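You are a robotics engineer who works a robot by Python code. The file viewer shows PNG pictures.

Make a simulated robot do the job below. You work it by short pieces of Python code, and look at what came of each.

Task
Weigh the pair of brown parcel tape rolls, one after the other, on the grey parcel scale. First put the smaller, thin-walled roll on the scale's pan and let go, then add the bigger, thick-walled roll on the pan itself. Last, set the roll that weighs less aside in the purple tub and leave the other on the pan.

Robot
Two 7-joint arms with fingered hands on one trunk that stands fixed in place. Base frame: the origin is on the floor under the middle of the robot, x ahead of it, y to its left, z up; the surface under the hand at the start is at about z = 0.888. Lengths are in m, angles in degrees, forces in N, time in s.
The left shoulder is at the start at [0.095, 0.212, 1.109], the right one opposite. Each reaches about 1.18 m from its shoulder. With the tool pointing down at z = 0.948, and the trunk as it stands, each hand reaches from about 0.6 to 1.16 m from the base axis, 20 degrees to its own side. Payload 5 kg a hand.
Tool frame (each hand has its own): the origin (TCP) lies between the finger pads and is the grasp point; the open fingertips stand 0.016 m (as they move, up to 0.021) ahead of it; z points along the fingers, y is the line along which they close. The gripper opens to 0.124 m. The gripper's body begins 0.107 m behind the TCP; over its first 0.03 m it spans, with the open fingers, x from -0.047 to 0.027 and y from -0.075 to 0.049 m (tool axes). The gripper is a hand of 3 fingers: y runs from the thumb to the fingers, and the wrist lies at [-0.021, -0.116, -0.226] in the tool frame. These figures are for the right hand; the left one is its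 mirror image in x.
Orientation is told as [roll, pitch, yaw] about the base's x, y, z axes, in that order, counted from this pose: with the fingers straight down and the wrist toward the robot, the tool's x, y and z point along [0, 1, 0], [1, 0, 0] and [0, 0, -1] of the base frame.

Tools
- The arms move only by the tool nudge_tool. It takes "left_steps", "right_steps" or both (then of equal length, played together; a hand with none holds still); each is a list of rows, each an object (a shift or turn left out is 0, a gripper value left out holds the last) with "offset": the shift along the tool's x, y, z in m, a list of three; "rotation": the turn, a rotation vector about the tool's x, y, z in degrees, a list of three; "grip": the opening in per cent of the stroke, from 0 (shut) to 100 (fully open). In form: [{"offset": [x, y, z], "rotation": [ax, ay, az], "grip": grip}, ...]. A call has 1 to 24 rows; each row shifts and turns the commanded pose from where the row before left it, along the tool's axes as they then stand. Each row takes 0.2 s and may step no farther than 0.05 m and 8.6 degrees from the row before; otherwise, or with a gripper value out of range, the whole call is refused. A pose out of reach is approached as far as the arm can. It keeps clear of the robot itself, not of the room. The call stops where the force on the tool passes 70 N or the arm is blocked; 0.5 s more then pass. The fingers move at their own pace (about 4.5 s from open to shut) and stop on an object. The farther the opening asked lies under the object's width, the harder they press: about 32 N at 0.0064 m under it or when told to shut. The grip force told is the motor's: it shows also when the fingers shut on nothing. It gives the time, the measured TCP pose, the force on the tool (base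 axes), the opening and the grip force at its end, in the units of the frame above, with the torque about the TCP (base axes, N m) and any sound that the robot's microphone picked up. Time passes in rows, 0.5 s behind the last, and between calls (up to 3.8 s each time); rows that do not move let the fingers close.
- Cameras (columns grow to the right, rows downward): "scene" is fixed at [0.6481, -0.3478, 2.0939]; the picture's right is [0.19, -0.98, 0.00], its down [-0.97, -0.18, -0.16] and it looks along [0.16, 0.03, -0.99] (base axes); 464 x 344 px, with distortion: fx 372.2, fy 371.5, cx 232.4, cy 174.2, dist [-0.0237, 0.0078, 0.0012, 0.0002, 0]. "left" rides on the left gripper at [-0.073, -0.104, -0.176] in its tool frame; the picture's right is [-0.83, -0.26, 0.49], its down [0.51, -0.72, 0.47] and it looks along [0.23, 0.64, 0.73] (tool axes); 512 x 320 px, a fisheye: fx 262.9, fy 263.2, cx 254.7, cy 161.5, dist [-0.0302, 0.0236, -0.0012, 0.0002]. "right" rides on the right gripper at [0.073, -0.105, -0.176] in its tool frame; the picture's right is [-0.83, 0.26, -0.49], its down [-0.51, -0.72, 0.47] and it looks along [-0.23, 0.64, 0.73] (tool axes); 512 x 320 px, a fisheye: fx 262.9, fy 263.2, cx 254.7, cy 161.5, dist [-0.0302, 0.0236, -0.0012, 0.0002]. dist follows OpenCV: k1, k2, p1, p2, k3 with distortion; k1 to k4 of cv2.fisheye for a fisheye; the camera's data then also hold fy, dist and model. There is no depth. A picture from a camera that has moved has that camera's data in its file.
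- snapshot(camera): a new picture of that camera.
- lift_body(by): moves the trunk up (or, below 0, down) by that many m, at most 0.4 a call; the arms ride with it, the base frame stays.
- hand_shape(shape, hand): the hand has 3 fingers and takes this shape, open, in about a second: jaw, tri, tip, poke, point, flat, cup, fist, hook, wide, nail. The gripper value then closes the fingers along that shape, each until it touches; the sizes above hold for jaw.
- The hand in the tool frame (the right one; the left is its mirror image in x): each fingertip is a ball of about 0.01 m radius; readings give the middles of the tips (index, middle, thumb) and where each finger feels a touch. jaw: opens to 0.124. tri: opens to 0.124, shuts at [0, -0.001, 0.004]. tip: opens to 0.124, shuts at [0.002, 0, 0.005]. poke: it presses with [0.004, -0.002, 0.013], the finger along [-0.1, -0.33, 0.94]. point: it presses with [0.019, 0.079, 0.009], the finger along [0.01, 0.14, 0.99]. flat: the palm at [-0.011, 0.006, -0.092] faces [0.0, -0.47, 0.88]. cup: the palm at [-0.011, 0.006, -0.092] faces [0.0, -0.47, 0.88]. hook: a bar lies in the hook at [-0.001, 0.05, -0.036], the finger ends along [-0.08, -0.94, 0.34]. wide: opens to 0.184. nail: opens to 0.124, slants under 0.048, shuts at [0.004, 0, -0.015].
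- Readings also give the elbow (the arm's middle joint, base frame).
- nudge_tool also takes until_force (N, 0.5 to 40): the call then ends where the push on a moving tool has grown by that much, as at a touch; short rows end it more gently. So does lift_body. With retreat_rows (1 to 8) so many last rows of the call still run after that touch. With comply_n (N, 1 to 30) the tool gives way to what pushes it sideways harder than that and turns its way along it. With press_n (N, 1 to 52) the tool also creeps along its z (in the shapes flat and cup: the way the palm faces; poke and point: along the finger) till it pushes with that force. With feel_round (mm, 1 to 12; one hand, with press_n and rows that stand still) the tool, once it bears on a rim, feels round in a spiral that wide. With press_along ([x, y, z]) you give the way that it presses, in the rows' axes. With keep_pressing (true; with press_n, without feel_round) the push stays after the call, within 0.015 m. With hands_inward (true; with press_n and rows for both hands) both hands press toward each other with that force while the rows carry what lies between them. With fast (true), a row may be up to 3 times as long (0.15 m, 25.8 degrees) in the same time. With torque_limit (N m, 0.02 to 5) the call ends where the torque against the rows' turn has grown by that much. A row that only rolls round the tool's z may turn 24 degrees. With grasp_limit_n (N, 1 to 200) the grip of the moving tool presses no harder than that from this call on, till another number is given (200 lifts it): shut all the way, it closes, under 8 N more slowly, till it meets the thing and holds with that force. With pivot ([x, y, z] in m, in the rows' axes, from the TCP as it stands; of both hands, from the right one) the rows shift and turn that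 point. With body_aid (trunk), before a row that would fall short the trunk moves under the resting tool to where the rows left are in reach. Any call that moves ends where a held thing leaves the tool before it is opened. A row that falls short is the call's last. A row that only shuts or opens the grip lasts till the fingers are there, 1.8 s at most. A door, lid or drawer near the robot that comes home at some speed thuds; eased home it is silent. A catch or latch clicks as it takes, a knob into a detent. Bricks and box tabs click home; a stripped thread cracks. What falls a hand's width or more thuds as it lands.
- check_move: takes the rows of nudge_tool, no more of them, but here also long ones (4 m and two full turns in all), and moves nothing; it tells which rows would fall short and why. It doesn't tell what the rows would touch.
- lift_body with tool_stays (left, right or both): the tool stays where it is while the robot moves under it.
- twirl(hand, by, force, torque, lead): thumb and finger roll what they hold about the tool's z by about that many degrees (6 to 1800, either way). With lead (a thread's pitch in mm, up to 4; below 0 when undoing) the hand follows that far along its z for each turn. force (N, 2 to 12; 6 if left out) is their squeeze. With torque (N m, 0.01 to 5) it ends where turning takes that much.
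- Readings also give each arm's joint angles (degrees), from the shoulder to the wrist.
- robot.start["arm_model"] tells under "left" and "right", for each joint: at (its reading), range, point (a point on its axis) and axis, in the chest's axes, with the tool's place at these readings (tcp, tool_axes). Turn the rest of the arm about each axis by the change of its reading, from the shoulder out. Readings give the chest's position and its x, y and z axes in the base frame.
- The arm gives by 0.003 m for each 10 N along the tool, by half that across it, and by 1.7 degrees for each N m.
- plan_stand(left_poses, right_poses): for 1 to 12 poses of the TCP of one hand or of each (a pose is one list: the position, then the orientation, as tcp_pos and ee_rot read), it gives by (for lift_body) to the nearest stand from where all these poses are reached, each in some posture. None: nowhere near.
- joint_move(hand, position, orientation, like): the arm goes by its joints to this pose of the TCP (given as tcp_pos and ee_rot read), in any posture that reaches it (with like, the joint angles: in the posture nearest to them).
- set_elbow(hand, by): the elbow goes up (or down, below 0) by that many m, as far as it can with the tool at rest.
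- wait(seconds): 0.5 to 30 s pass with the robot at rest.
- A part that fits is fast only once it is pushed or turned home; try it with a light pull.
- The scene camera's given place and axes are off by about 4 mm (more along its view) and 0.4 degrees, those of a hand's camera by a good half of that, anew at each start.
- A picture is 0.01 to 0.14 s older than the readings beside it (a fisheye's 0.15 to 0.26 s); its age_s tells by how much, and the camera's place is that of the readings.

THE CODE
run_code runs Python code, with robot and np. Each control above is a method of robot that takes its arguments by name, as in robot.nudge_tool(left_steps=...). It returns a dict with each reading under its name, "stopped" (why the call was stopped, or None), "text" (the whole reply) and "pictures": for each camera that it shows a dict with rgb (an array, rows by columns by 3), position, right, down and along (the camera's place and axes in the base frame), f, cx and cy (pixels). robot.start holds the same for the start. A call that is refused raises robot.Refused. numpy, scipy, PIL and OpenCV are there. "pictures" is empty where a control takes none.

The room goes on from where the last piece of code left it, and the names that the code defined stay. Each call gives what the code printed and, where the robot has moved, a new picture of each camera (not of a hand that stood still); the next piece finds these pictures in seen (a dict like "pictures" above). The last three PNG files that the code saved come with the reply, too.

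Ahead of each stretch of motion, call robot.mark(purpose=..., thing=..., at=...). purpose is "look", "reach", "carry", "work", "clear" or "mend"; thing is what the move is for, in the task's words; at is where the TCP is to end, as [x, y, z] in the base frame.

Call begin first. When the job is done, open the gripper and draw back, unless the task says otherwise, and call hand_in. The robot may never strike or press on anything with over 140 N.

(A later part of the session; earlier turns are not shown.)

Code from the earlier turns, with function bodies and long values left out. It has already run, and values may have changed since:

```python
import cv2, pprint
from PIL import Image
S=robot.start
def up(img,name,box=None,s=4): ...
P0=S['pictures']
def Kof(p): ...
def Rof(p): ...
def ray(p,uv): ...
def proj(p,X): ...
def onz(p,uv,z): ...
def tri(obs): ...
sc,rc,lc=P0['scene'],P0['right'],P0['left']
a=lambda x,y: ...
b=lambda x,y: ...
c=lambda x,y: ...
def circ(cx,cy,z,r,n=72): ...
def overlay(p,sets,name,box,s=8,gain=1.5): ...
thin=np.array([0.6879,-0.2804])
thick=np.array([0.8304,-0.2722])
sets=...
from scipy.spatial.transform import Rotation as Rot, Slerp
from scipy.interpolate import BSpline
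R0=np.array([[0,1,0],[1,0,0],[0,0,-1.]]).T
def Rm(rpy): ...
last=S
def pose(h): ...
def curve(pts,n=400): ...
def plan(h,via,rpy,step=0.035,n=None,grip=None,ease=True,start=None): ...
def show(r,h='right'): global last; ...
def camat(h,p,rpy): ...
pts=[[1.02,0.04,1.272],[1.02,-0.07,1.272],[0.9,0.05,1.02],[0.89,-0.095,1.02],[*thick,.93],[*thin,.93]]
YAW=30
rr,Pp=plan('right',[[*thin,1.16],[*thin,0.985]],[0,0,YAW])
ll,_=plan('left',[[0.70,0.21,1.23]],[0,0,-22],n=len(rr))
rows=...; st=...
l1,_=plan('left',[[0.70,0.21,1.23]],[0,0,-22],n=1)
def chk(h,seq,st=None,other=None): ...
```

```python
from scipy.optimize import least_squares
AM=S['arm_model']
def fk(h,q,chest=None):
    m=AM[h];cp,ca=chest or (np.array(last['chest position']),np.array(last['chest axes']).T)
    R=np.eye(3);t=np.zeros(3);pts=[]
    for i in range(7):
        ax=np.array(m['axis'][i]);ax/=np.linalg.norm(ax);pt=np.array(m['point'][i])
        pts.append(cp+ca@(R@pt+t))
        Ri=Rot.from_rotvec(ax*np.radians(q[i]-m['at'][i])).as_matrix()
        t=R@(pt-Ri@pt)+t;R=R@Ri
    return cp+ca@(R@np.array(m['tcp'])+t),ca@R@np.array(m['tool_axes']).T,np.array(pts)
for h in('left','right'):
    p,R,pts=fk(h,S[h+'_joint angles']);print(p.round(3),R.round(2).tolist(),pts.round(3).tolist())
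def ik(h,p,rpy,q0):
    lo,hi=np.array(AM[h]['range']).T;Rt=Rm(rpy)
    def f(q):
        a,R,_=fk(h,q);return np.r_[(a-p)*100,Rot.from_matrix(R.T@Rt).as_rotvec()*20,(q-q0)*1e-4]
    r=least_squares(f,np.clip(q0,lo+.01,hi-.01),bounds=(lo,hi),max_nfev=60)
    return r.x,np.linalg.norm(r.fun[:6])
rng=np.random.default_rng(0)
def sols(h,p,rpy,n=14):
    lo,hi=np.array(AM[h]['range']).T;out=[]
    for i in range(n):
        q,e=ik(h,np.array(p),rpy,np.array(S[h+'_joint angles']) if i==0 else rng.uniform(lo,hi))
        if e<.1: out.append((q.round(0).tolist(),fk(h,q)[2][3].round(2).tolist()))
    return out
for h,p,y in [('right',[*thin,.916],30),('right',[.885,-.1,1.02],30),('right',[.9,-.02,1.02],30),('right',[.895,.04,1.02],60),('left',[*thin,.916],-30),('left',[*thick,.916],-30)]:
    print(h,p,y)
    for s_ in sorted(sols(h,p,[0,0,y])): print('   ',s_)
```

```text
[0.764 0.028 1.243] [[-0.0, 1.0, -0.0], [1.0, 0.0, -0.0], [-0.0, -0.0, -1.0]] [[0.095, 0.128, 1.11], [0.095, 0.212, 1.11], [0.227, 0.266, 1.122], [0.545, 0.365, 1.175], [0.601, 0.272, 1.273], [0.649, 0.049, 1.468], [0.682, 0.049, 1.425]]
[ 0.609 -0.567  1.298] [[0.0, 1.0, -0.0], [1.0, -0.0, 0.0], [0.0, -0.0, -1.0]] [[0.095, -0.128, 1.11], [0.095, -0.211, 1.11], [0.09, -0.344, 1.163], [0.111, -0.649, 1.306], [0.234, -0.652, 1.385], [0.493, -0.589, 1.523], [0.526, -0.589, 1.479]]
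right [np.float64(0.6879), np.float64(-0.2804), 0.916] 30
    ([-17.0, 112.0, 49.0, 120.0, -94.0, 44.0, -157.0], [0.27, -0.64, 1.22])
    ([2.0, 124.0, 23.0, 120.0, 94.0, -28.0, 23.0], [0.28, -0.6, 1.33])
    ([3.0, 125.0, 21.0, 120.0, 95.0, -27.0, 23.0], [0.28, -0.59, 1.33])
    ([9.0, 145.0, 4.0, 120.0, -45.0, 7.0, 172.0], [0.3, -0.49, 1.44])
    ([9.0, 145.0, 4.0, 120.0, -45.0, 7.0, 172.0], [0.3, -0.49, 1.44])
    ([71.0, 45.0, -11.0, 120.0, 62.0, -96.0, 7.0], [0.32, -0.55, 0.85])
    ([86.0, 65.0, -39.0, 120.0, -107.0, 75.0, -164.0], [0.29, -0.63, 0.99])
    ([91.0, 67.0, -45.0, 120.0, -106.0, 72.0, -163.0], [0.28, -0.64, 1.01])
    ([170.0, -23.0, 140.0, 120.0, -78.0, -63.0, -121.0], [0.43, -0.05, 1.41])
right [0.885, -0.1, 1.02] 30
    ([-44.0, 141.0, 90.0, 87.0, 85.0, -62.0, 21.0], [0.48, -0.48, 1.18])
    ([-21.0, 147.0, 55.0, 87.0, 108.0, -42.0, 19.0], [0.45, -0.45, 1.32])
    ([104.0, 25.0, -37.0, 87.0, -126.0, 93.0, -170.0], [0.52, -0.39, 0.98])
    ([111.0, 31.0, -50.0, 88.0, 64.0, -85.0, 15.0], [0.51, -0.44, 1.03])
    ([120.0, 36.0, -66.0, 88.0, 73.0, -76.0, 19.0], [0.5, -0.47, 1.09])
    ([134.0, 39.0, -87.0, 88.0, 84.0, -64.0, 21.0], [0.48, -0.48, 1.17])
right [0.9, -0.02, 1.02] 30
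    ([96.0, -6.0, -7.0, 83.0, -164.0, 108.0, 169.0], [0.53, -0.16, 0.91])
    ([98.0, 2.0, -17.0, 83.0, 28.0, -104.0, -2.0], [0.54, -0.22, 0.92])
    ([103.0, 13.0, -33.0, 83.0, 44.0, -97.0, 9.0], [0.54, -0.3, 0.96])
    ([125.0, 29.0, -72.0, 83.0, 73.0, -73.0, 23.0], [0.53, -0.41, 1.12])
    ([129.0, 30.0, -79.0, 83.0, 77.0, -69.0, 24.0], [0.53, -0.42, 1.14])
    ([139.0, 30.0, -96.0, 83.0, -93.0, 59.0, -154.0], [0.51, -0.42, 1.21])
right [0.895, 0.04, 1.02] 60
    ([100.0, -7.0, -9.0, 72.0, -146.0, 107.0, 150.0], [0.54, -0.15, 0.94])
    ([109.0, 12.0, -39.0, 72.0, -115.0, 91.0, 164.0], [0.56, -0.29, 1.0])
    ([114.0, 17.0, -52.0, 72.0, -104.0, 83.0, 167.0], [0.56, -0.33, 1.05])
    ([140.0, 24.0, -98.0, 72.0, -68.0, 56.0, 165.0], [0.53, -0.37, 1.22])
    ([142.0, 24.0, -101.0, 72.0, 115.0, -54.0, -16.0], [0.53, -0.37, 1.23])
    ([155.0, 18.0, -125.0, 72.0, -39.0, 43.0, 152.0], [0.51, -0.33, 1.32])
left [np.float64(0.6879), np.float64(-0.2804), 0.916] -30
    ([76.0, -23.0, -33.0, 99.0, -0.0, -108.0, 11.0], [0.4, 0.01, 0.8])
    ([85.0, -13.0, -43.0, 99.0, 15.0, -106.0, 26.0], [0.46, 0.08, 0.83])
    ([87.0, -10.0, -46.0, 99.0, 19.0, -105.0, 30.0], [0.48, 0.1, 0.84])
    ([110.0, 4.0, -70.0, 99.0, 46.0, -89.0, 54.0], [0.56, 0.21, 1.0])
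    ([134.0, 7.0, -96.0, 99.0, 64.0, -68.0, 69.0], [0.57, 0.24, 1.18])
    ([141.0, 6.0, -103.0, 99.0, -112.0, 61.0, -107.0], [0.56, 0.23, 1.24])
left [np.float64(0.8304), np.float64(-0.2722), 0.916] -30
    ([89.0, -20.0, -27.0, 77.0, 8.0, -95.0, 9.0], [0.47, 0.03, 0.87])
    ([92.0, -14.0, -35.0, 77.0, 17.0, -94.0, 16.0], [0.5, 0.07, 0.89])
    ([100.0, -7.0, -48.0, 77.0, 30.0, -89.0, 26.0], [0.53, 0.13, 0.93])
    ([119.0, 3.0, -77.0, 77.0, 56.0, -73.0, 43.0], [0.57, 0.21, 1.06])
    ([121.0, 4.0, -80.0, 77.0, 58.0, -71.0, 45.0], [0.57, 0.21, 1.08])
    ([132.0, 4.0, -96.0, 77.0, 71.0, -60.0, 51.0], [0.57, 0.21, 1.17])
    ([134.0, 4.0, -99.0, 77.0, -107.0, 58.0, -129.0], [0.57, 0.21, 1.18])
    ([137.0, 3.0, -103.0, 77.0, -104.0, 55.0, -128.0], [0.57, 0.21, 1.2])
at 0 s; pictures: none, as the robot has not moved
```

```python
q0=np.array(S['right_joint angles'])
for seed in ([71,45,-11,120,62,-96,7],[86,65,-39,120,73,-75,16],[100,72,-55,120,80,-68,18],[120,75,-75,120,85,-60,20]):
    q1,e=ik('right',np.array([*thin,1.02]),[0,0,30],np.array(seed,float))
    print(q1.round(0),round(e,3),'elbow',fk('right',q1)[2][3].round(2))
    for f in np.linspace(0,1,6):
        p,R,pts_=fk('right',q0+(q1-q0)*f)
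        print('    ',p.round(3),Rot.from_matrix(R@R0.T).as_euler('xyz',degrees=True).round(0),pts_[3].round(2))
q=np.array([86,65,-39,120,73,-75,16.])
for p,y in [([*thin,.916],30),([.885,-.095,1.06],30),([*thick,.916],30),([.895,.05,1.1],30),([.895,.05,1.02],30),([.85,-.3,1.1],33),([.81,-.55,1.1],36),([.81,-.55,.92],36)]:
    q,e=ik('right',np.array(p),[0,0,y],q);print(np.round(p,3),q.round(0),round(e,3),fk('right',q)[2][3].round(2))
pts=[[1.02,0.05,1.272],[1.02,-0.08,1.272],[0.9,0.05,1.02],[0.89,-0.095,1.02],[*thick,.93],[*thin,.93]]
for p,y in [([0.74,0.21,1.27],[0,-10,-15]),([0.74,0.21,1.28],[0,-10,-20]),([0.76,0.22,1.30],[0,-10,-20]),([0.74,0.21,1.32],[0,-5,-15])]:
    l1,_=plan('left',[p],y)
    print(p,y,proj(camat('left',p,y),pts).round(0).tolist(),robot.check_move(left_steps=l1)['text'].split('\n')[0])
```

```text
[  83.   43.  -12.  117.   67. -106.   10.] 0.0 elbow [ 0.38 -0.53  0.9 ]
     [ 0.609 -0.567  1.298] [ 0.  0. -0.] [ 0.11 -0.65  1.31]
     [ 0.59  -0.606  1.195] [3. 3. 0.] [ 0.11 -0.68  1.2 ]
     [ 0.599 -0.585  1.1  ] [6. 5. 4.] [ 0.14 -0.69  1.09]
     [ 0.629 -0.515  1.033] [ 7.  5. 11.] [ 0.21 -0.66  0.99]
     [ 0.665 -0.409  1.006] [ 5.  4. 20.] [ 0.29 -0.61  0.93]
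     [ 0.688 -0.28   1.02 ] [ 0.  0. 30.] [ 0.38 -0.53  0.9 ]
[ 95.  60. -34. 117.  78. -87.  16.] 0.0 elbow [ 0.33 -0.62  1.01]
     [ 0.609 -0.567  1.298] [ 0.  0. -0.] [ 0.11 -0.65  1.31]
     [ 0.595 -0.601  1.206] [ 3.  2. -1.] [ 0.1  -0.68  1.22]
     [ 0.607 -0.579  1.119] [6. 3. 2.] [ 0.12 -0.69  1.14]
     [ 0.637 -0.51   1.055] [7. 3. 9.] [ 0.17 -0.68  1.07]
     [ 0.669 -0.405  1.023] [ 5.  2. 19.] [ 0.25 -0.66  1.02]
     [ 0.688 -0.28   1.02 ] [ 0.  0. 30.] [ 0.33 -0.62  1.01]
[107.  66. -51. 117.  83. -79.  18.] 0.0 elbow [ 0.31 -0.64  1.07]
     [ 0.609 -0.567  1.298] [ 0.  0. -0.] [ 0.11 -0.65  1.31]
     [ 0.595 -0.603  1.21 ] [ 4.  1. -2.] [ 0.09 -0.68  1.23]
     [ 0.609 -0.58   1.124] [7. 2. 1.] [ 0.11 -0.69  1.15]
     [ 0.641 -0.508  1.061] [8. 2. 8.] [ 0.16 -0.69  1.09]
     [ 0.673 -0.401  1.028] [ 6.  1. 18.] [ 0.23 -0.67  1.06]
     [ 0.688 -0.28   1.02 ] [ 0. -0. 30.] [ 0.31 -0.64  1.07]
[126.  70. -73. 117.  87. -70.  19.] 0.0 elbow [ 0.29 -0.65  1.12]
     [ 0.609 -0.567  1.298] [ 0.  0. -0.] [ 0.11 -0.65  1.31]
     [ 0.593 -0.608  1.209] [ 4.  0. -3.] [ 0.08 -0.68  1.23]
     [ 0.611 -0.583  1.122] [8. 1. 0.] [ 0.1  -0.69  1.16]
     [ 0.647 -0.503  1.061] [10.  0.  8.] [ 0.15 -0.69  1.11]
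     [ 0.678 -0.391  1.03 ] [ 7. -0. 18.] [ 0.22 -0.67  1.1 ]
     [ 0.688 -0.28   1.02 ] [ 0. -0. 30.] [ 0.29 -0.65  1.12]
[ 0.688 -0.28   0.916] [ 86.  65. -39. 120.  73. -75.  16.] 0.0 [ 0.29 -0.63  0.99]
[ 0.885 -0.095  1.06 ] [114.  30. -49.  86.  65. -88.  15.] 0.0 [ 0.52 -0.42  1.05]
[ 0.83  -0.272  0.916] [ 96.  50. -44.  97.  69. -77.   6.] 0.0 [ 0.39 -0.56  0.97]
[0.895 0.05  1.1  ] [125.  19. -62.  77.  67. -84.  23.] 0.0 [ 0.56 -0.33  1.13]
[0.895 0.05  1.02 ] [119.  21. -64.  81.  64. -79.  25.] 0.0 [ 0.55 -0.35  1.08]
[ 0.85 -0.3   1.1 ] [115.  47. -45.  86.  79. -89.  -1.] 0.0 [ 0.44 -0.54  1.07]
[ 0.81 -0.55  1.1 ] [110.  57. -32.  71.  83. -97. -28.] 0.0 [ 0.37 -0.6   1.07]
[ 0.81 -0.55  0.92] [ 89.  61. -30.  77.  86. -81. -31.] 0.0 [ 0.31 -0.62  0.99]
[0.74, 0.21, 1.27] [0, -10, -15] [[262.0, 50.0], [314.0, 12.0], [353.0, 168.0], [403.0, 124.0], [466.0, 115.0], [516.0, 139.0]] every row is in reach
[0.74, 0.21, 1.28] [0, -10, -20] [[251.0, 62.0], [300.0, 23.0], [345.0, 172.0], [391.0, 126.0], [451.0, 114.0], [500.0, 133.0]] every row is in reach
[0.76, 0.22, 1.3] [0, -10, -20] [[266.0, 68.0], [314.0, 29.0], [357.0, 179.0], [402.0, 133.0], [459.0, 120.0], [508.0, 139.0]] every row is in reach
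[0.74, 0.21, 1.32] [0, -5, -15] [[268.0, 59.0], [318.0, 21.0], [351.0, 169.0], [398.0, 127.0], [457.0, 117.0], [503.0, 142.0]] every row is in reach
at 0 s; pictures: scene
```

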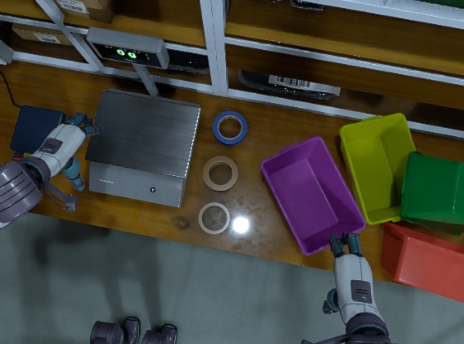

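```python
pre=np.array([*thin,1.09])
q1,e=ik('right',pre,[0,0,30],np.array([100,72,-55,120,80,-68,18.]))
print(q1.round(0),[fk('right',q0+(q1-q0)*f)[0].round(3).tolist() for f in np.linspace(0,1,6)])
LP=[0.74,0.22,1.28]
robot.mark(purpose='clear',thing='grey parcel scale',at=LP)
l1,_=plan('left',[LP],[0,-10,-20])
show(robot.nudge_tool(left_steps=l1),'left')
robot.mark(purpose='reach',thing='smaller, thin-walled brown tape roll',at=[float(thin[0]),float(thin[1]),0.917])
show(robot.joint_move(hand='right',position=pre.tolist(),orientation=[0,0,30],like=q1.tolist()))
```

```text
[112.  63. -46. 114.  85. -87.  18.] [[0.609, -0.567, 1.298], [0.589, -0.604, 1.219], [0.602, -0.581, 1.144], [0.636, -0.508, 1.095], [0.671, -0.401, 1.079], [0.688, -0.28, 1.09]]
stopped None t 2.0
  left_tcp_pos [0.7402, 0.2207, 1.2808]
  left_ee_rot [0.2, -10.3, -20.1]
  left_wrist_force [0.9, -0.1, -1.0]
  left_torque [0.02, 0.02, 0.0]
  left_opening 0.1239
  left_gripper_force 0.1
  left_shape jaw
  left_fingertips [[-0.0086, 0.0708, 0.0035], [0.0161, 0.0707, 0.0048], [-0.0001, -0.0719, 0.0026]]
  left_joint angles [130.9, 48.2, -47.6, 101.9, 77.7, -94.9, 28.9]
  left_elbow [0.4269, 0.5489, 1.1648]
  left joints allow a turn about the tool's z of [130.0, -90.0]
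  chest position [0.0781, 0.0008, 1.1208]
stopped None t 7.1
  right_tcp_pos [0.6892, -0.2802, 1.0898]
  right_ee_rot [0.2, 0.2, 29.9]
  right_wrist_force [1.0, 0.0, 0.2]
  right_torque [-0.04, 0.03, 0.0]
  right_opening 0.1236
  right_gripper_force 0.0
  right_shape jaw
  right_fingertips [[0.0089, 0.0713, 0.0039], [-0.016, 0.0727, 0.0049], [0.0007, -0.0726, 0.0023]]
  right_joint angles [117.4, 64.5, -53.1, 113.6, 87.5, -83.8, 18.2]
  right_elbow [0.3253, -0.6317, 1.0956]
  chest position [0.0784, -0.0003, 1.1189]
at 7 s; pictures: scene, right, left
```

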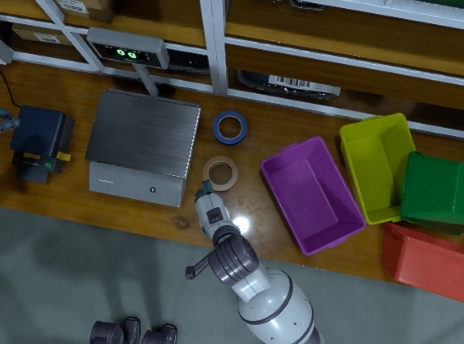

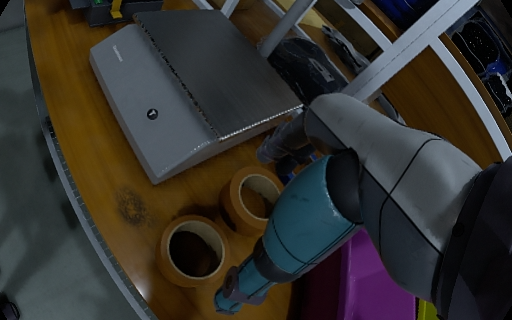

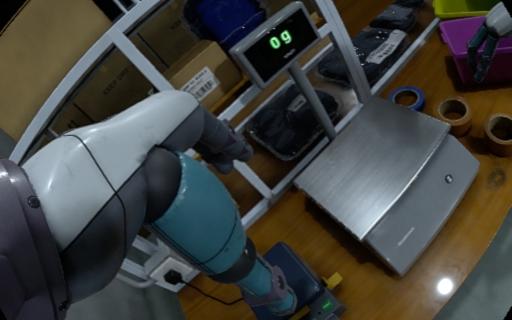

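```python
P1=dict(seen)
sets=[circ(*thin,.935,.049),circ(*thin,.935,.0395),circ(*thin,.888,.049,36),circ(*thick,.935,.0555),circ(*thick,.935,.0395),circ(*thick,.888,.0555,36),np.array([[0.7892,-0.1738,0.9892],[1.0131,-0.1748,0.9905]])]
p,R=pose('right');tips=p+np.array(last['right_fingertips'])@R.T
overlay(P1['right'],sets+[tips],'a.png',(130,90,340,320),5)
overlay(P1['left'],sets+[tips],'b.png',(380,0,512,170),6)
print(onz(P1['left'],[361,240],.991),onz(P1['left'],[295,182],.991),onz(P1['left'],[449,126],.991))
print(tri([(P1['left'],np.array([361,239.])),(P1['scene'],np.array([85,158.5])),(P1['right'],np.array([134,14.]))]))
```

```text
[0.78625121 0.14189808 0.991     ] [1.00791592 0.14081227 0.991     ] [ 0.78976865 -0.16849834  0.991     ]
(array([0.7889, 0.1384, 0.9883]), [[0.7, -0.7], [-1.0, -0.3], [-0.1, 0.8]])
at 7 s; pictures: a.png, b.png
```

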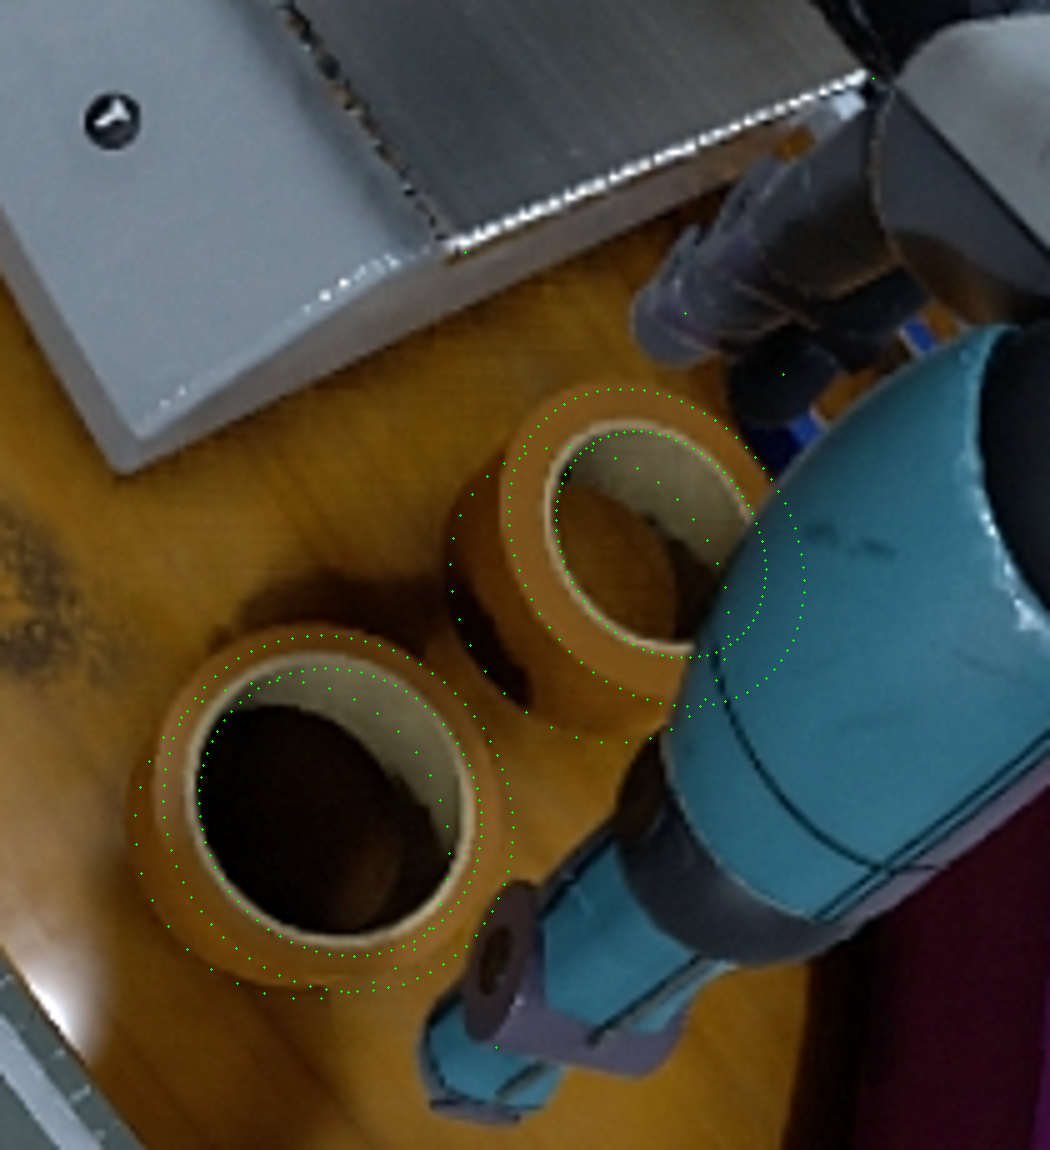

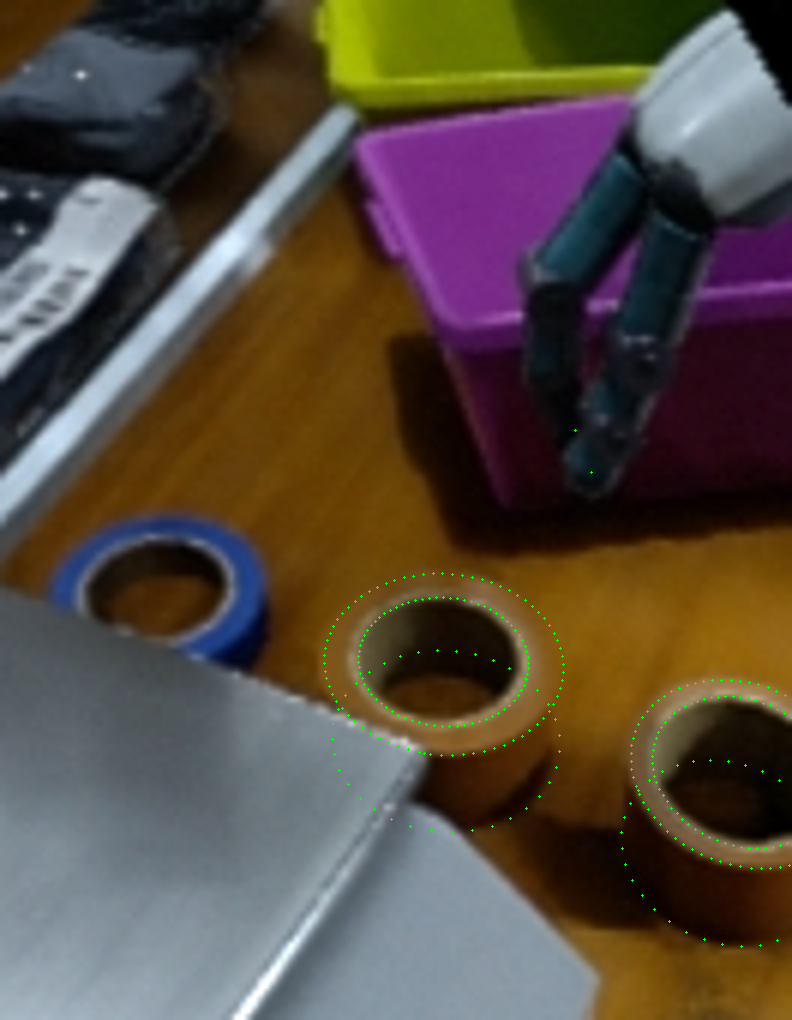

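```python
pr=P1['right']
u=proj(pr,[*thin,.935])[0]+np.array([-2.6,-2.2]);t1=onz(pr,u,.935)[:2]
u=proj(pr,[*thick,.935])[0]+np.array([-1.4,-1.4]);t2=onz(pr,u,.935)[:2]
print(t1,t2)
thin2=0.4*thin+0.6*t1;thick2=0.4*thick+0.6*t2
def gp(c,yaw,z): return np.r_[c,z]+Rm([0,0,yaw])[:,0]*0.002
G=gp(thin2,40,0.917);print(G)
robot.mark(purpose='reach',thing='smaller, thin-walled brown tape roll',at=G.tolist())
rr,_=plan('right',[G+[0,0,.09],G],[0,0,40],step=0.022,grip=96)
show(robot.nudge_tool(right_steps=rr))
if last['stopped'] is None and np.linalg.norm(last['right_wrist_force'])<4:
    show(robot.nudge_tool(right_steps=[{'grip':60}],grasp_limit_n=15));print(last['text'])
```

```text
[ 0.68675285 -0.27600438] [ 0.82981543 -0.26899289]
[ 0.68592613 -0.27623054  0.917     ]
stopped None t 9.6
  right_tcp_pos [0.6859, -0.2772, 0.9163]
  right_ee_rot [-0.4, -0.2, 40.0]
  right_wrist_force [-0.6, -0.5, 0.1]
  right_torque [0.01, 0.0, 0.01]
  right_opening 0.1184
  right_gripper_force 0.0
  right_shape jaw
  right_fingertips [[0.0093, 0.0689, 0.0037], [-0.0165, 0.0688, 0.0053], [0.0003, -0.0707, 0.0027]]
  right_joint angles [100.4, 69.4, -56.7, 117.8, 83.0, -65.8, 5.9]
  right_elbow [0.2823, -0.6497, 1.0451]
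  right joints allow a turn about the tool's z of [150.0, -180.0]
  chest position [0.0772, -0.0006, 1.1221]
stopped None t 11.1
  right_tcp_pos [0.6852, -0.2766, 0.9166]
  right_ee_rot [-0.4, -0.2, 40.0]
  right_wrist_force [-0.4, 0.8, 0.9]
  right_mean force [0.13, 0.0, 0.06]
  right_torque [-0.02, 0.0, 0.03]
  right_opening 0.0898
  right_gripper_force 15.5
  right_shape jaw
  right_fingertips [[0.0076, 0.0544, 0.0045], [-0.0159, 0.0537, 0.0038], [-0.0004, -0.057, 0.0042]]
  right_touch [[0.0077, 0.0466, 0.0053], [-0.014, 0.0467, 0.0038], [0.001, -0.049, 0.0045]]
  right_joint angles [100.4, 69.4, -56.7, 117.8, 83.0, -65.7, 5.9]
  right_elbow [0.2823, -0.6497, 1.0451]
  right joints allow a turn about the tool's z of [150.0, -180.0]
  chest position [0.0773, -0.0005, 1.122]
time: 11.1
left_tcp_pos: [0.7399, 0.2212, 1.282]
left_ee_rot: [0.2, -10.1, -20.1]
left_wrist_force: [0.0, -1.1, 0.8]
left_mean force: [-0.15, -0.13, 0.04]
left_torque: [-0.03, 0.03, 0.0]
left_opening: 0.1239
left_gripper_force: 0.1
left_shape: jaw
left_fingertips: [[-0.0086, 0.0708, 0.0035], [0.0161, 0.0707, 0.0048], [-0.0001, -0.0719, 0.0026]]
left_joint angles: [130.7, 48.3, -47.7, 102.1, 77.6, -94.9, 29.0]
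left_elbow: [0.427, 0.5505, 1.1671]
right_tcp_pos: [0.6852, -0.2766, 0.9166]
right_ee_rot: [-0.4, -0.2, 40.0]
right_wrist_force: [-0.4, 0.8, 0.9]
right_mean force: [0.13, 0.0, 0.06]
right_torque: [-0.02, 0.0, 0.03]
right_opening: 0.0898
right_gripper_force: 15.5
right_shape: jaw
right_fingertips: [[0.0076, 0.0544, 0.0045], [-0.0159, 0.0537, 0.0038], [-0.0004, -0.057, 0.0042]]
right_touch: [[0.0077, 0.0466, 0.0053], [-0.014, 0.0467, 0.0038], [0.001, -0.049, 0.0045]]
right_joint angles: [100.4, 69.4, -56.7, 117.8, 83.0, -65.7, 5.9]
right_elbow: [0.2823, -0.6497, 1.0451]
right joints allow a turn about the tool's z of: [150.0, -180.0]
trunk travel left (down, up): [-0.298, 0.265]
chest position: [0.0773, -0.0005, 1.122]
chest axes: [[0.8192, 0.0, -0.5735], [0.0, 1.0, 0.0], [0.5735, 0.0, 0.8192]]
at 11 s; pictures: scene, right
```

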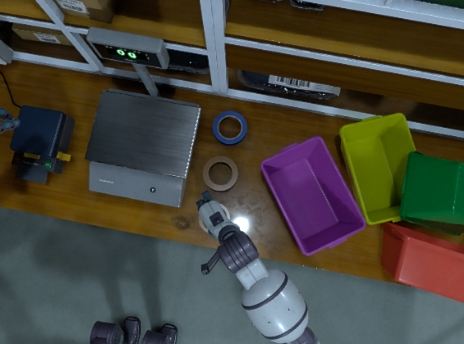

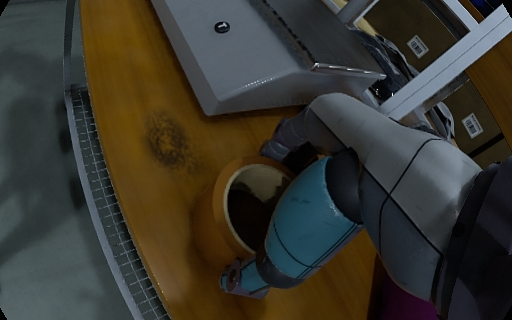

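```python
p,_=pose('right');A=np.array([.885,-.095,1.02])
rr,Pp=plan('right',[[p[0],p[1],1.0],[p[0]+.015,p[1]+.01,1.075],[A[0]-.005,A[1]-.005,1.08],[A[0],A[1],1.036]],[0,0,30],step=0.028)
print(Pp.round(3));t=robot.check_move(right_steps=rr)['text'];print(t)
if t.startswith('every'):
    robot.mark(purpose='carry',thing='smaller, thin-walled brown tape roll',at=A.tolist())
    show(robot.nudge_tool(right_steps=rr))
    L=robot.snapshot(camera='left')['pictures']['left'];up(L['rgb'],'a.png',(220,0,512,280),4)
```

```text
[[ 0.685 -0.277  0.926]
 [ 0.685 -0.276  0.946]
 [ 0.686 -0.276  0.973]
 [ 0.688 -0.275  1.   ]
 [ 0.691 -0.273  1.027]
 [ 0.699 -0.266  1.051]
 [ 0.717 -0.251  1.064]
 [ 0.736 -0.233  1.071]
 [ 0.756 -0.215  1.075]
 [ 0.776 -0.197  1.077]
 [ 0.796 -0.178  1.078]
 [ 0.815 -0.16   1.077]
 [ 0.835 -0.141  1.075]
 [ 0.855 -0.123  1.07 ]
 [ 0.873 -0.106  1.06 ]
 [ 0.883 -0.097  1.045]
 [ 0.885 -0.095  1.036]]
every row is in reach
right fingertips at the last pose, as now bent (base frame): [[0.928, -0.061, 1.031], [0.94, -0.082, 1.032], [0.836, -0.123, 1.032]]
stopped None t 14.8
  right_tcp_pos [0.885, -0.0936, 1.0363]
  right_ee_rot [0.4, 0.3, 30.0]
  right_wrist_force [-0.3, 0.3, -1.2]
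  right_torque [0.02, 0.0, 0.04]
  right_opening 0.089
  right_gripper_force 15.2
  right_shape jaw
  right_fingertips [[0.0076, 0.0544, 0.0045], [-0.0159, 0.0537, 0.0038], [-0.0004, -0.057, 0.0042]]
  right_touch [[0.0079, 0.0469, 0.0054], [-0.0133, 0.0473, 0.0039], [0.0012, -0.0485, 0.0034]]
  right_joint angles [120.0, 34.7, -63.1, 86.4, 72.4, -78.6, 18.3]
  right_elbow [0.504, -0.4567, 1.0885]
  right joints allow a turn about the tool's z of [160.0, -100.0]
  chest position [0.078, 0.001, 1.1187]
at 15 s; pictures: scene, right, a.png
```

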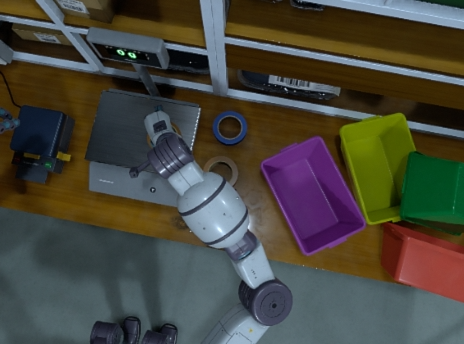

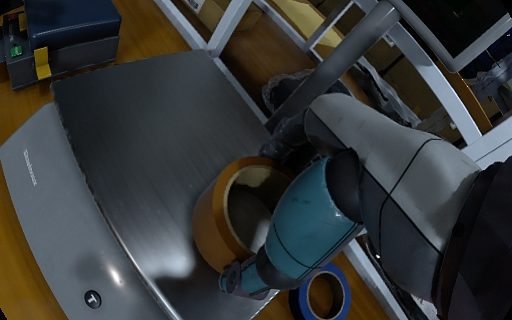

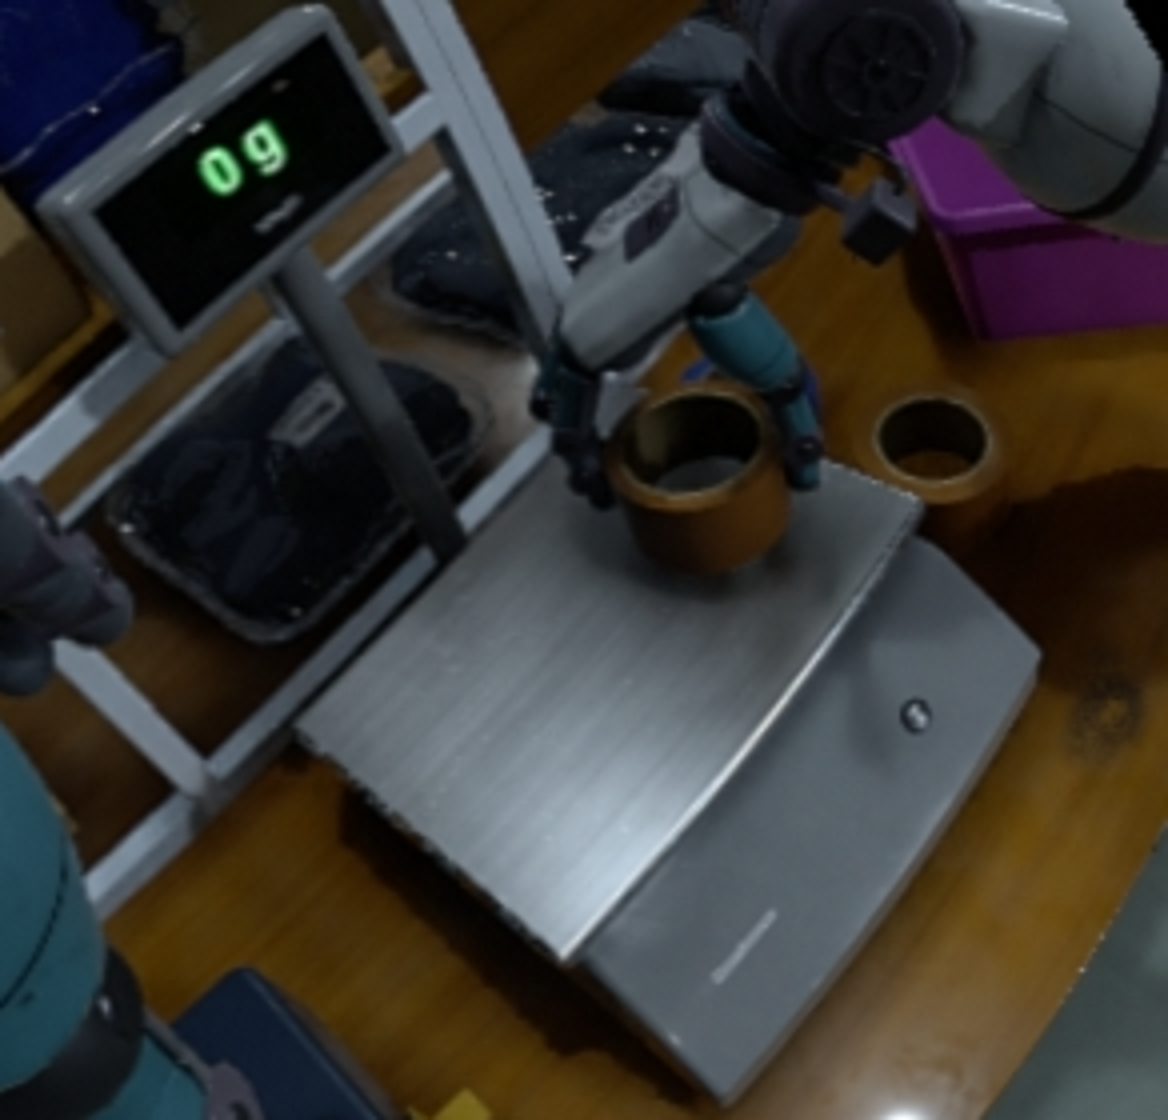

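```python
rows=[{'offset':[0,0,d]} for d in [.005,.004,.003]+[.002]*7]
r=robot.nudge_tool(right_steps=rows,until_force=2.5);show(r)
L=robot.snapshot(camera='left')['pictures']['left'];up(L['rgb'],'a.png',(220,0,512,280),4)
```

```text
stopped stopped in row 7 (right hand): the force on the tool changed by as much as was asked; the commanded pose now lies on the row's line, as far along as the tool got t 16.7
  right_tcp_pos [0.884, -0.0939, 1.0214]
  right_ee_rot [0.2, 0.0, 30.2]
  right_wrist_force [-0.2, -0.1, -0.7]
  right_torque [0.06, -0.08, -0.01]
  right_opening 0.0886
  right_gripper_force 14.7
  right_shape jaw
  right_fingertips [[0.0076, 0.0544, 0.0045], [-0.0159, 0.0537, 0.0038], [-0.0004, -0.057, 0.0042]]
  right_touch [[0.0072, 0.0468, 0.0049], [-0.0141, 0.0475, 0.0038], [0.0015, -0.0487, 0.0045]]
  right_joint angles [118.7, 35.1, -63.1, 87.4, 71.6, -77.7, 18.6]
  right_elbow [0.5037, -0.4605, 1.0791]
  right joints allow a turn about the tool's z of [160.0, -100.0]
  chest position [0.0778, 0.0009, 1.1187]
at 17 s; pictures: scene, right, a.png
```

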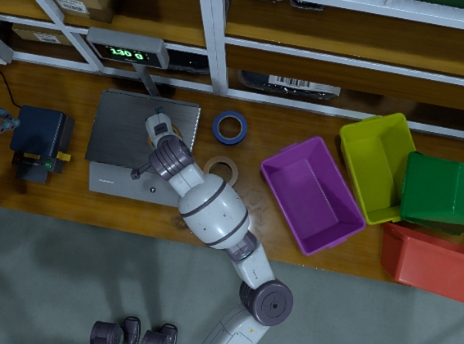

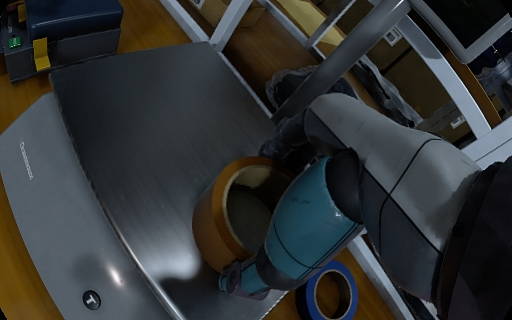

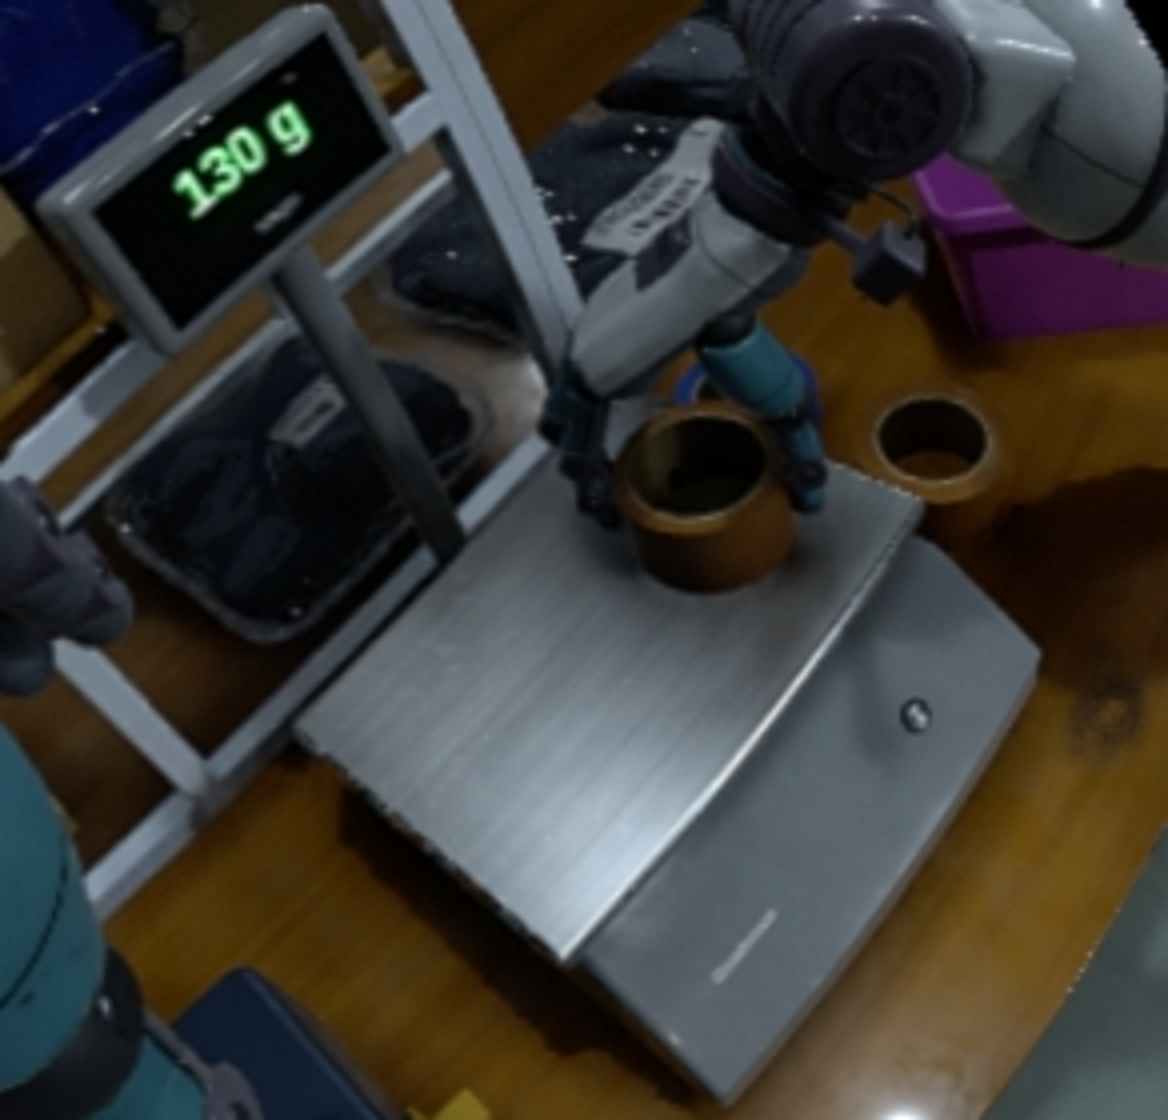

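```python
p,_=pose('right');Aplaced=p.copy()
robot.mark(purpose='clear',thing='smaller, thin-walled brown tape roll',at=[p[0],p[1],1.08])
show(robot.nudge_tool(right_steps=[{'grip':100}]))
G2=gp(thick2,25,0.917)
rr,Pp=plan('right',[[p[0],p[1],1.06],[p[0],p[1]-.004,1.098],[G2[0],G2[1]+.004,1.095],[G2[0],G2[1],1.03],[G2[0],G2[1],0.972]],[0,0,25],step=0.028)
print(Pp.round(3));t=robot.check_move(right_steps=rr)['text'];print(t)
if t.startswith('every') and last['right_opening']>0.115:
    robot.mark(purpose='reach',thing='bigger, thick-walled brown tape roll',at=G2.tolist())
    show(robot.nudge_tool(right_steps=rr))
L=robot.snapshot(camera='left')['pictures']['left'];up(L['rgb'],'a.png',(220,0,512,280),4)
Rr=robot.snapshot(camera='right')['pictures']['right']
p,R=pose('right');tips=p+np.array(last['right_fingertips'])@R.T
overlay(Rr,[circ(*thick2,.935,.0555),circ(*thick2,.935,.0395),circ(*thick2,.888,.0555,36),tips],'b.png',(130,110,340,320),5)
```

```text
stopped None t 18.5
  right_tcp_pos [0.883, -0.0951, 1.0209]
  right_ee_rot [0.2, 0.1, 30.2]
  right_wrist_force [0.5, -0.2, 0.9]
  right_mean force [-0.13, 0.17, 0.17]
  right_torque [-0.02, 0.0, -0.05]
  right_opening 0.124
  right_gripper_force 0.1
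  right_shape jaw
  right_fingertips [[0.0079, 0.0714, 0.0043], [-0.016, 0.0707, 0.005], [-0.0001, -0.0716, 0.0018]]
  right_joint angles [118.7, 35.1, -63.1, 87.2, 71.6, -77.8, 18.5]
  right_elbow [0.5037, -0.4605, 1.0791]
  right joints allow a turn about the tool's z of [160.0, -100.0]
  chest position [0.0778, 0.0009, 1.1187]
[[ 0.883 -0.095  1.03 ]
 [ 0.884 -0.095  1.05 ]
 [ 0.884 -0.096  1.076]
 [ 0.879 -0.113  1.092]
 [ 0.871 -0.138  1.096]
 [ 0.863 -0.163  1.097]
 [ 0.854 -0.188  1.096]
 [ 0.846 -0.213  1.094]
 [ 0.838 -0.237  1.09 ]
 [ 0.831 -0.259  1.078]
 [ 0.829 -0.267  1.054]
 [ 0.829 -0.268  1.027]
 [ 0.829 -0.268  1.001]
 [ 0.829 -0.268  0.981]
 [ 0.829 -0.268  0.972]]
every row is in reach
right fingertips at the last pose, as now bent (base frame): [[0.893, -0.23, 0.969], [0.902, -0.253, 0.968], [0.765, -0.298, 0.971]]
stopped None t 21.9
  right_tcp_pos [0.8325, -0.2691, 0.9726]
  right_ee_rot [0.0, 0.1, 24.6]
  right_wrist_force [1.0, -0.1, 0.3]
  right_torque [-0.03, -0.01, 0.0]
  right_opening 0.124
  right_gripper_force 0.1
  right_shape jaw
  right_fingertips [[0.0079, 0.0714, 0.0043], [-0.016, 0.0707, 0.005], [-0.0001, -0.0716, 0.0018]]
  right_joint angles [110.9, 54.0, -59.4, 98.0, 74.1, -74.3, 15.6]
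  right_elbow [0.3948, -0.5816, 1.0521]
  right joints allow a turn about the tool's z of [170.0, -170.0]
  chest position [0.0779, 0.0009, 1.1186]
at 22 s; pictures: scene, right, a.png, b.png
```

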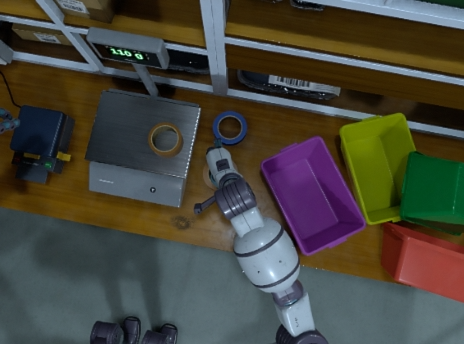

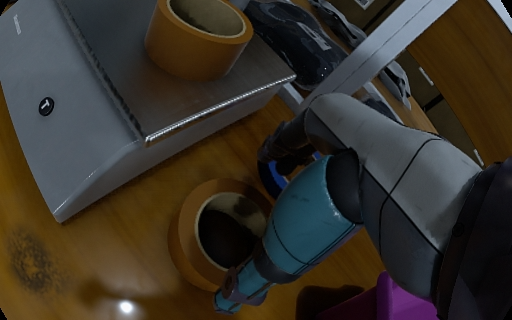

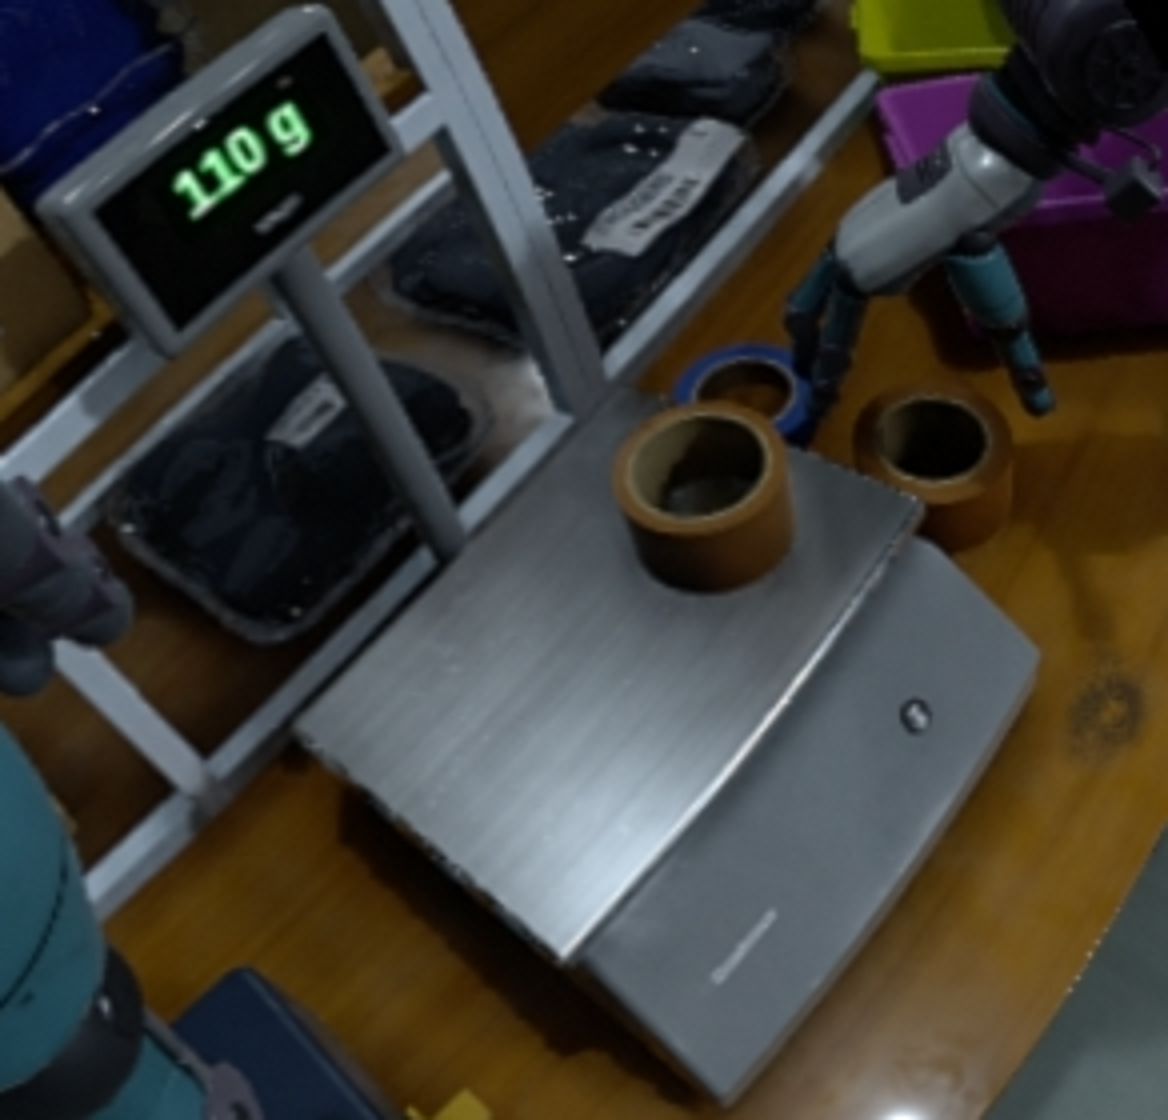

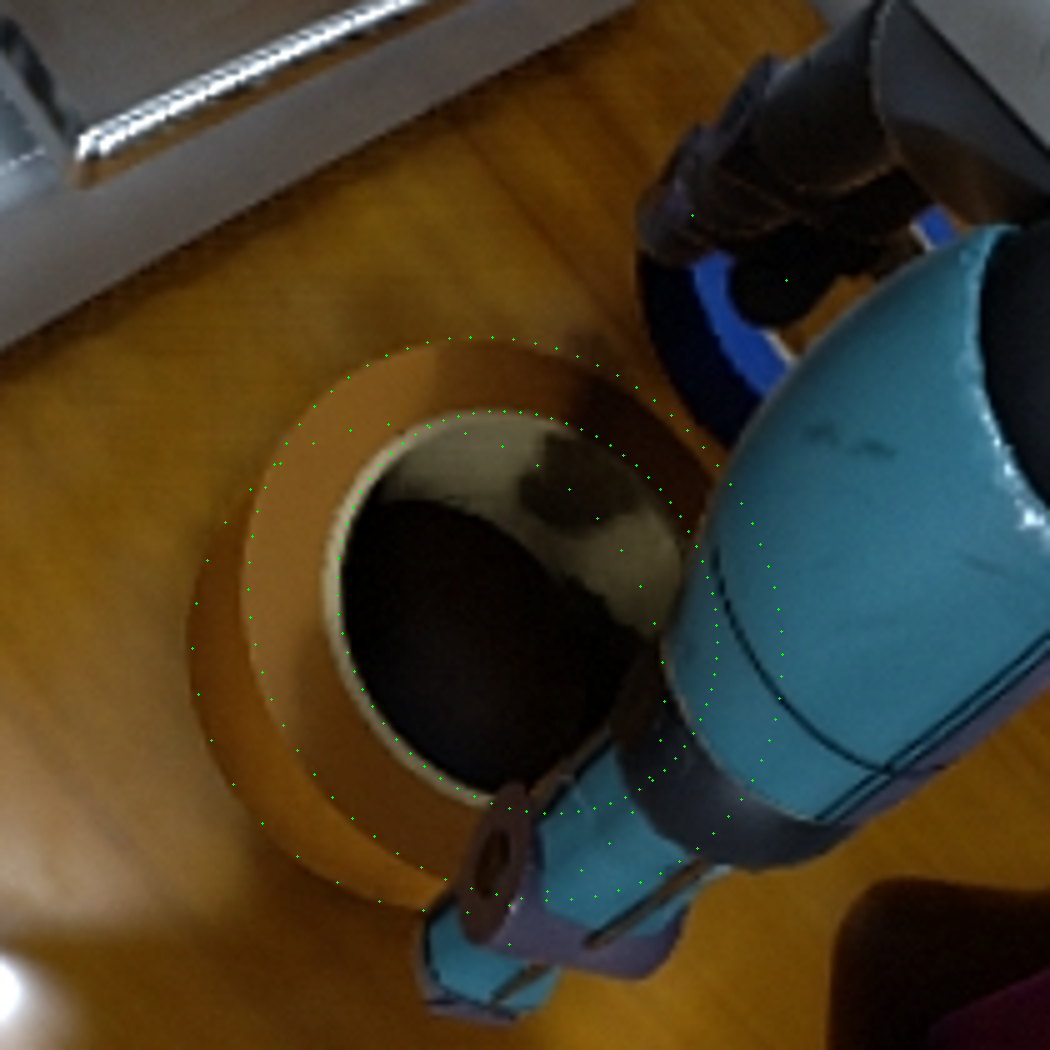

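```python
G2=np.array([0.8295,-0.2692,0.918])
rr,_=plan('right',[G2+[0,0,.035],G2],[0,0,25],step=0.014)
show(robot.nudge_tool(right_steps=rr,until_force=6))
if last['stopped'] is None:
    show(robot.nudge_tool(right_steps=[{'grip':68}],grasp_limit_n=17))
L=robot.snapshot(camera='left')['pictures']['left'];up(L['rgb'],'a.png',(220,0,512,280),4)
```

```text
stopped None t 24.6
  right_tcp_pos [0.8279, -0.2677, 0.9177]
  right_ee_rot [-0.1, 0.2, 25.2]
  right_wrist_force [-0.2, 0.4, 1.2]
  right_torque [-0.02, 0.03, -0.04]
  right_opening 0.1213
  right_gripper_force 0.1
  right_shape jaw
  right_fingertips [[0.0086, 0.0707, 0.004], [-0.016, 0.0707, 0.005], [0.0009, -0.0731, 0.0022]]
  right_touch [None, None, [-0.0002, -0.054, -0.0165]]
  right_joint angles [106.8, 55.1, -60.8, 99.3, 72.1, -69.8, 15.6]
  right_elbow [0.3869, -0.5835, 1.0339]
  right joints allow a turn about the tool's z of [160.0, -170.0]
  chest position [0.0778, 0.0004, 1.1198]
stopped None t 25.7
  right_tcp_pos [0.8277, -0.2678, 0.9177]
  right_ee_rot [-0.1, 0.3, 25.2]
  right_wrist_force [-0.3, -0.4, -0.3]
  right_mean force [0.06, 0.11, 0.4]
  right_torque [-0.08, 0.19, 0.0]
  right_opening 0.1075
  right_gripper_force 16.3
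  right_shape jaw
  right_fingertips [[0.0092, 0.0623, 0.0052], [-0.0161, 0.0607, 0.0054], [0.0003, -0.0658, 0.0036]]
  right_touch [[0.0082, 0.0541, -0.0178], [-0.014, 0.0532, 0.0047], [-0.0002, -0.056, -0.0166]]
  right_joint angles [106.9, 55.1, -60.8, 99.2, 72.1, -69.9, 15.6]
  right_elbow [0.3847, -0.5887, 1.0317]
  right joints allow a turn about the tool's z of [160.0, -170.0]
  chest position [0.0777, 0.0004, 1.1198]
at 26 s; pictures: scene, right, a.png
```

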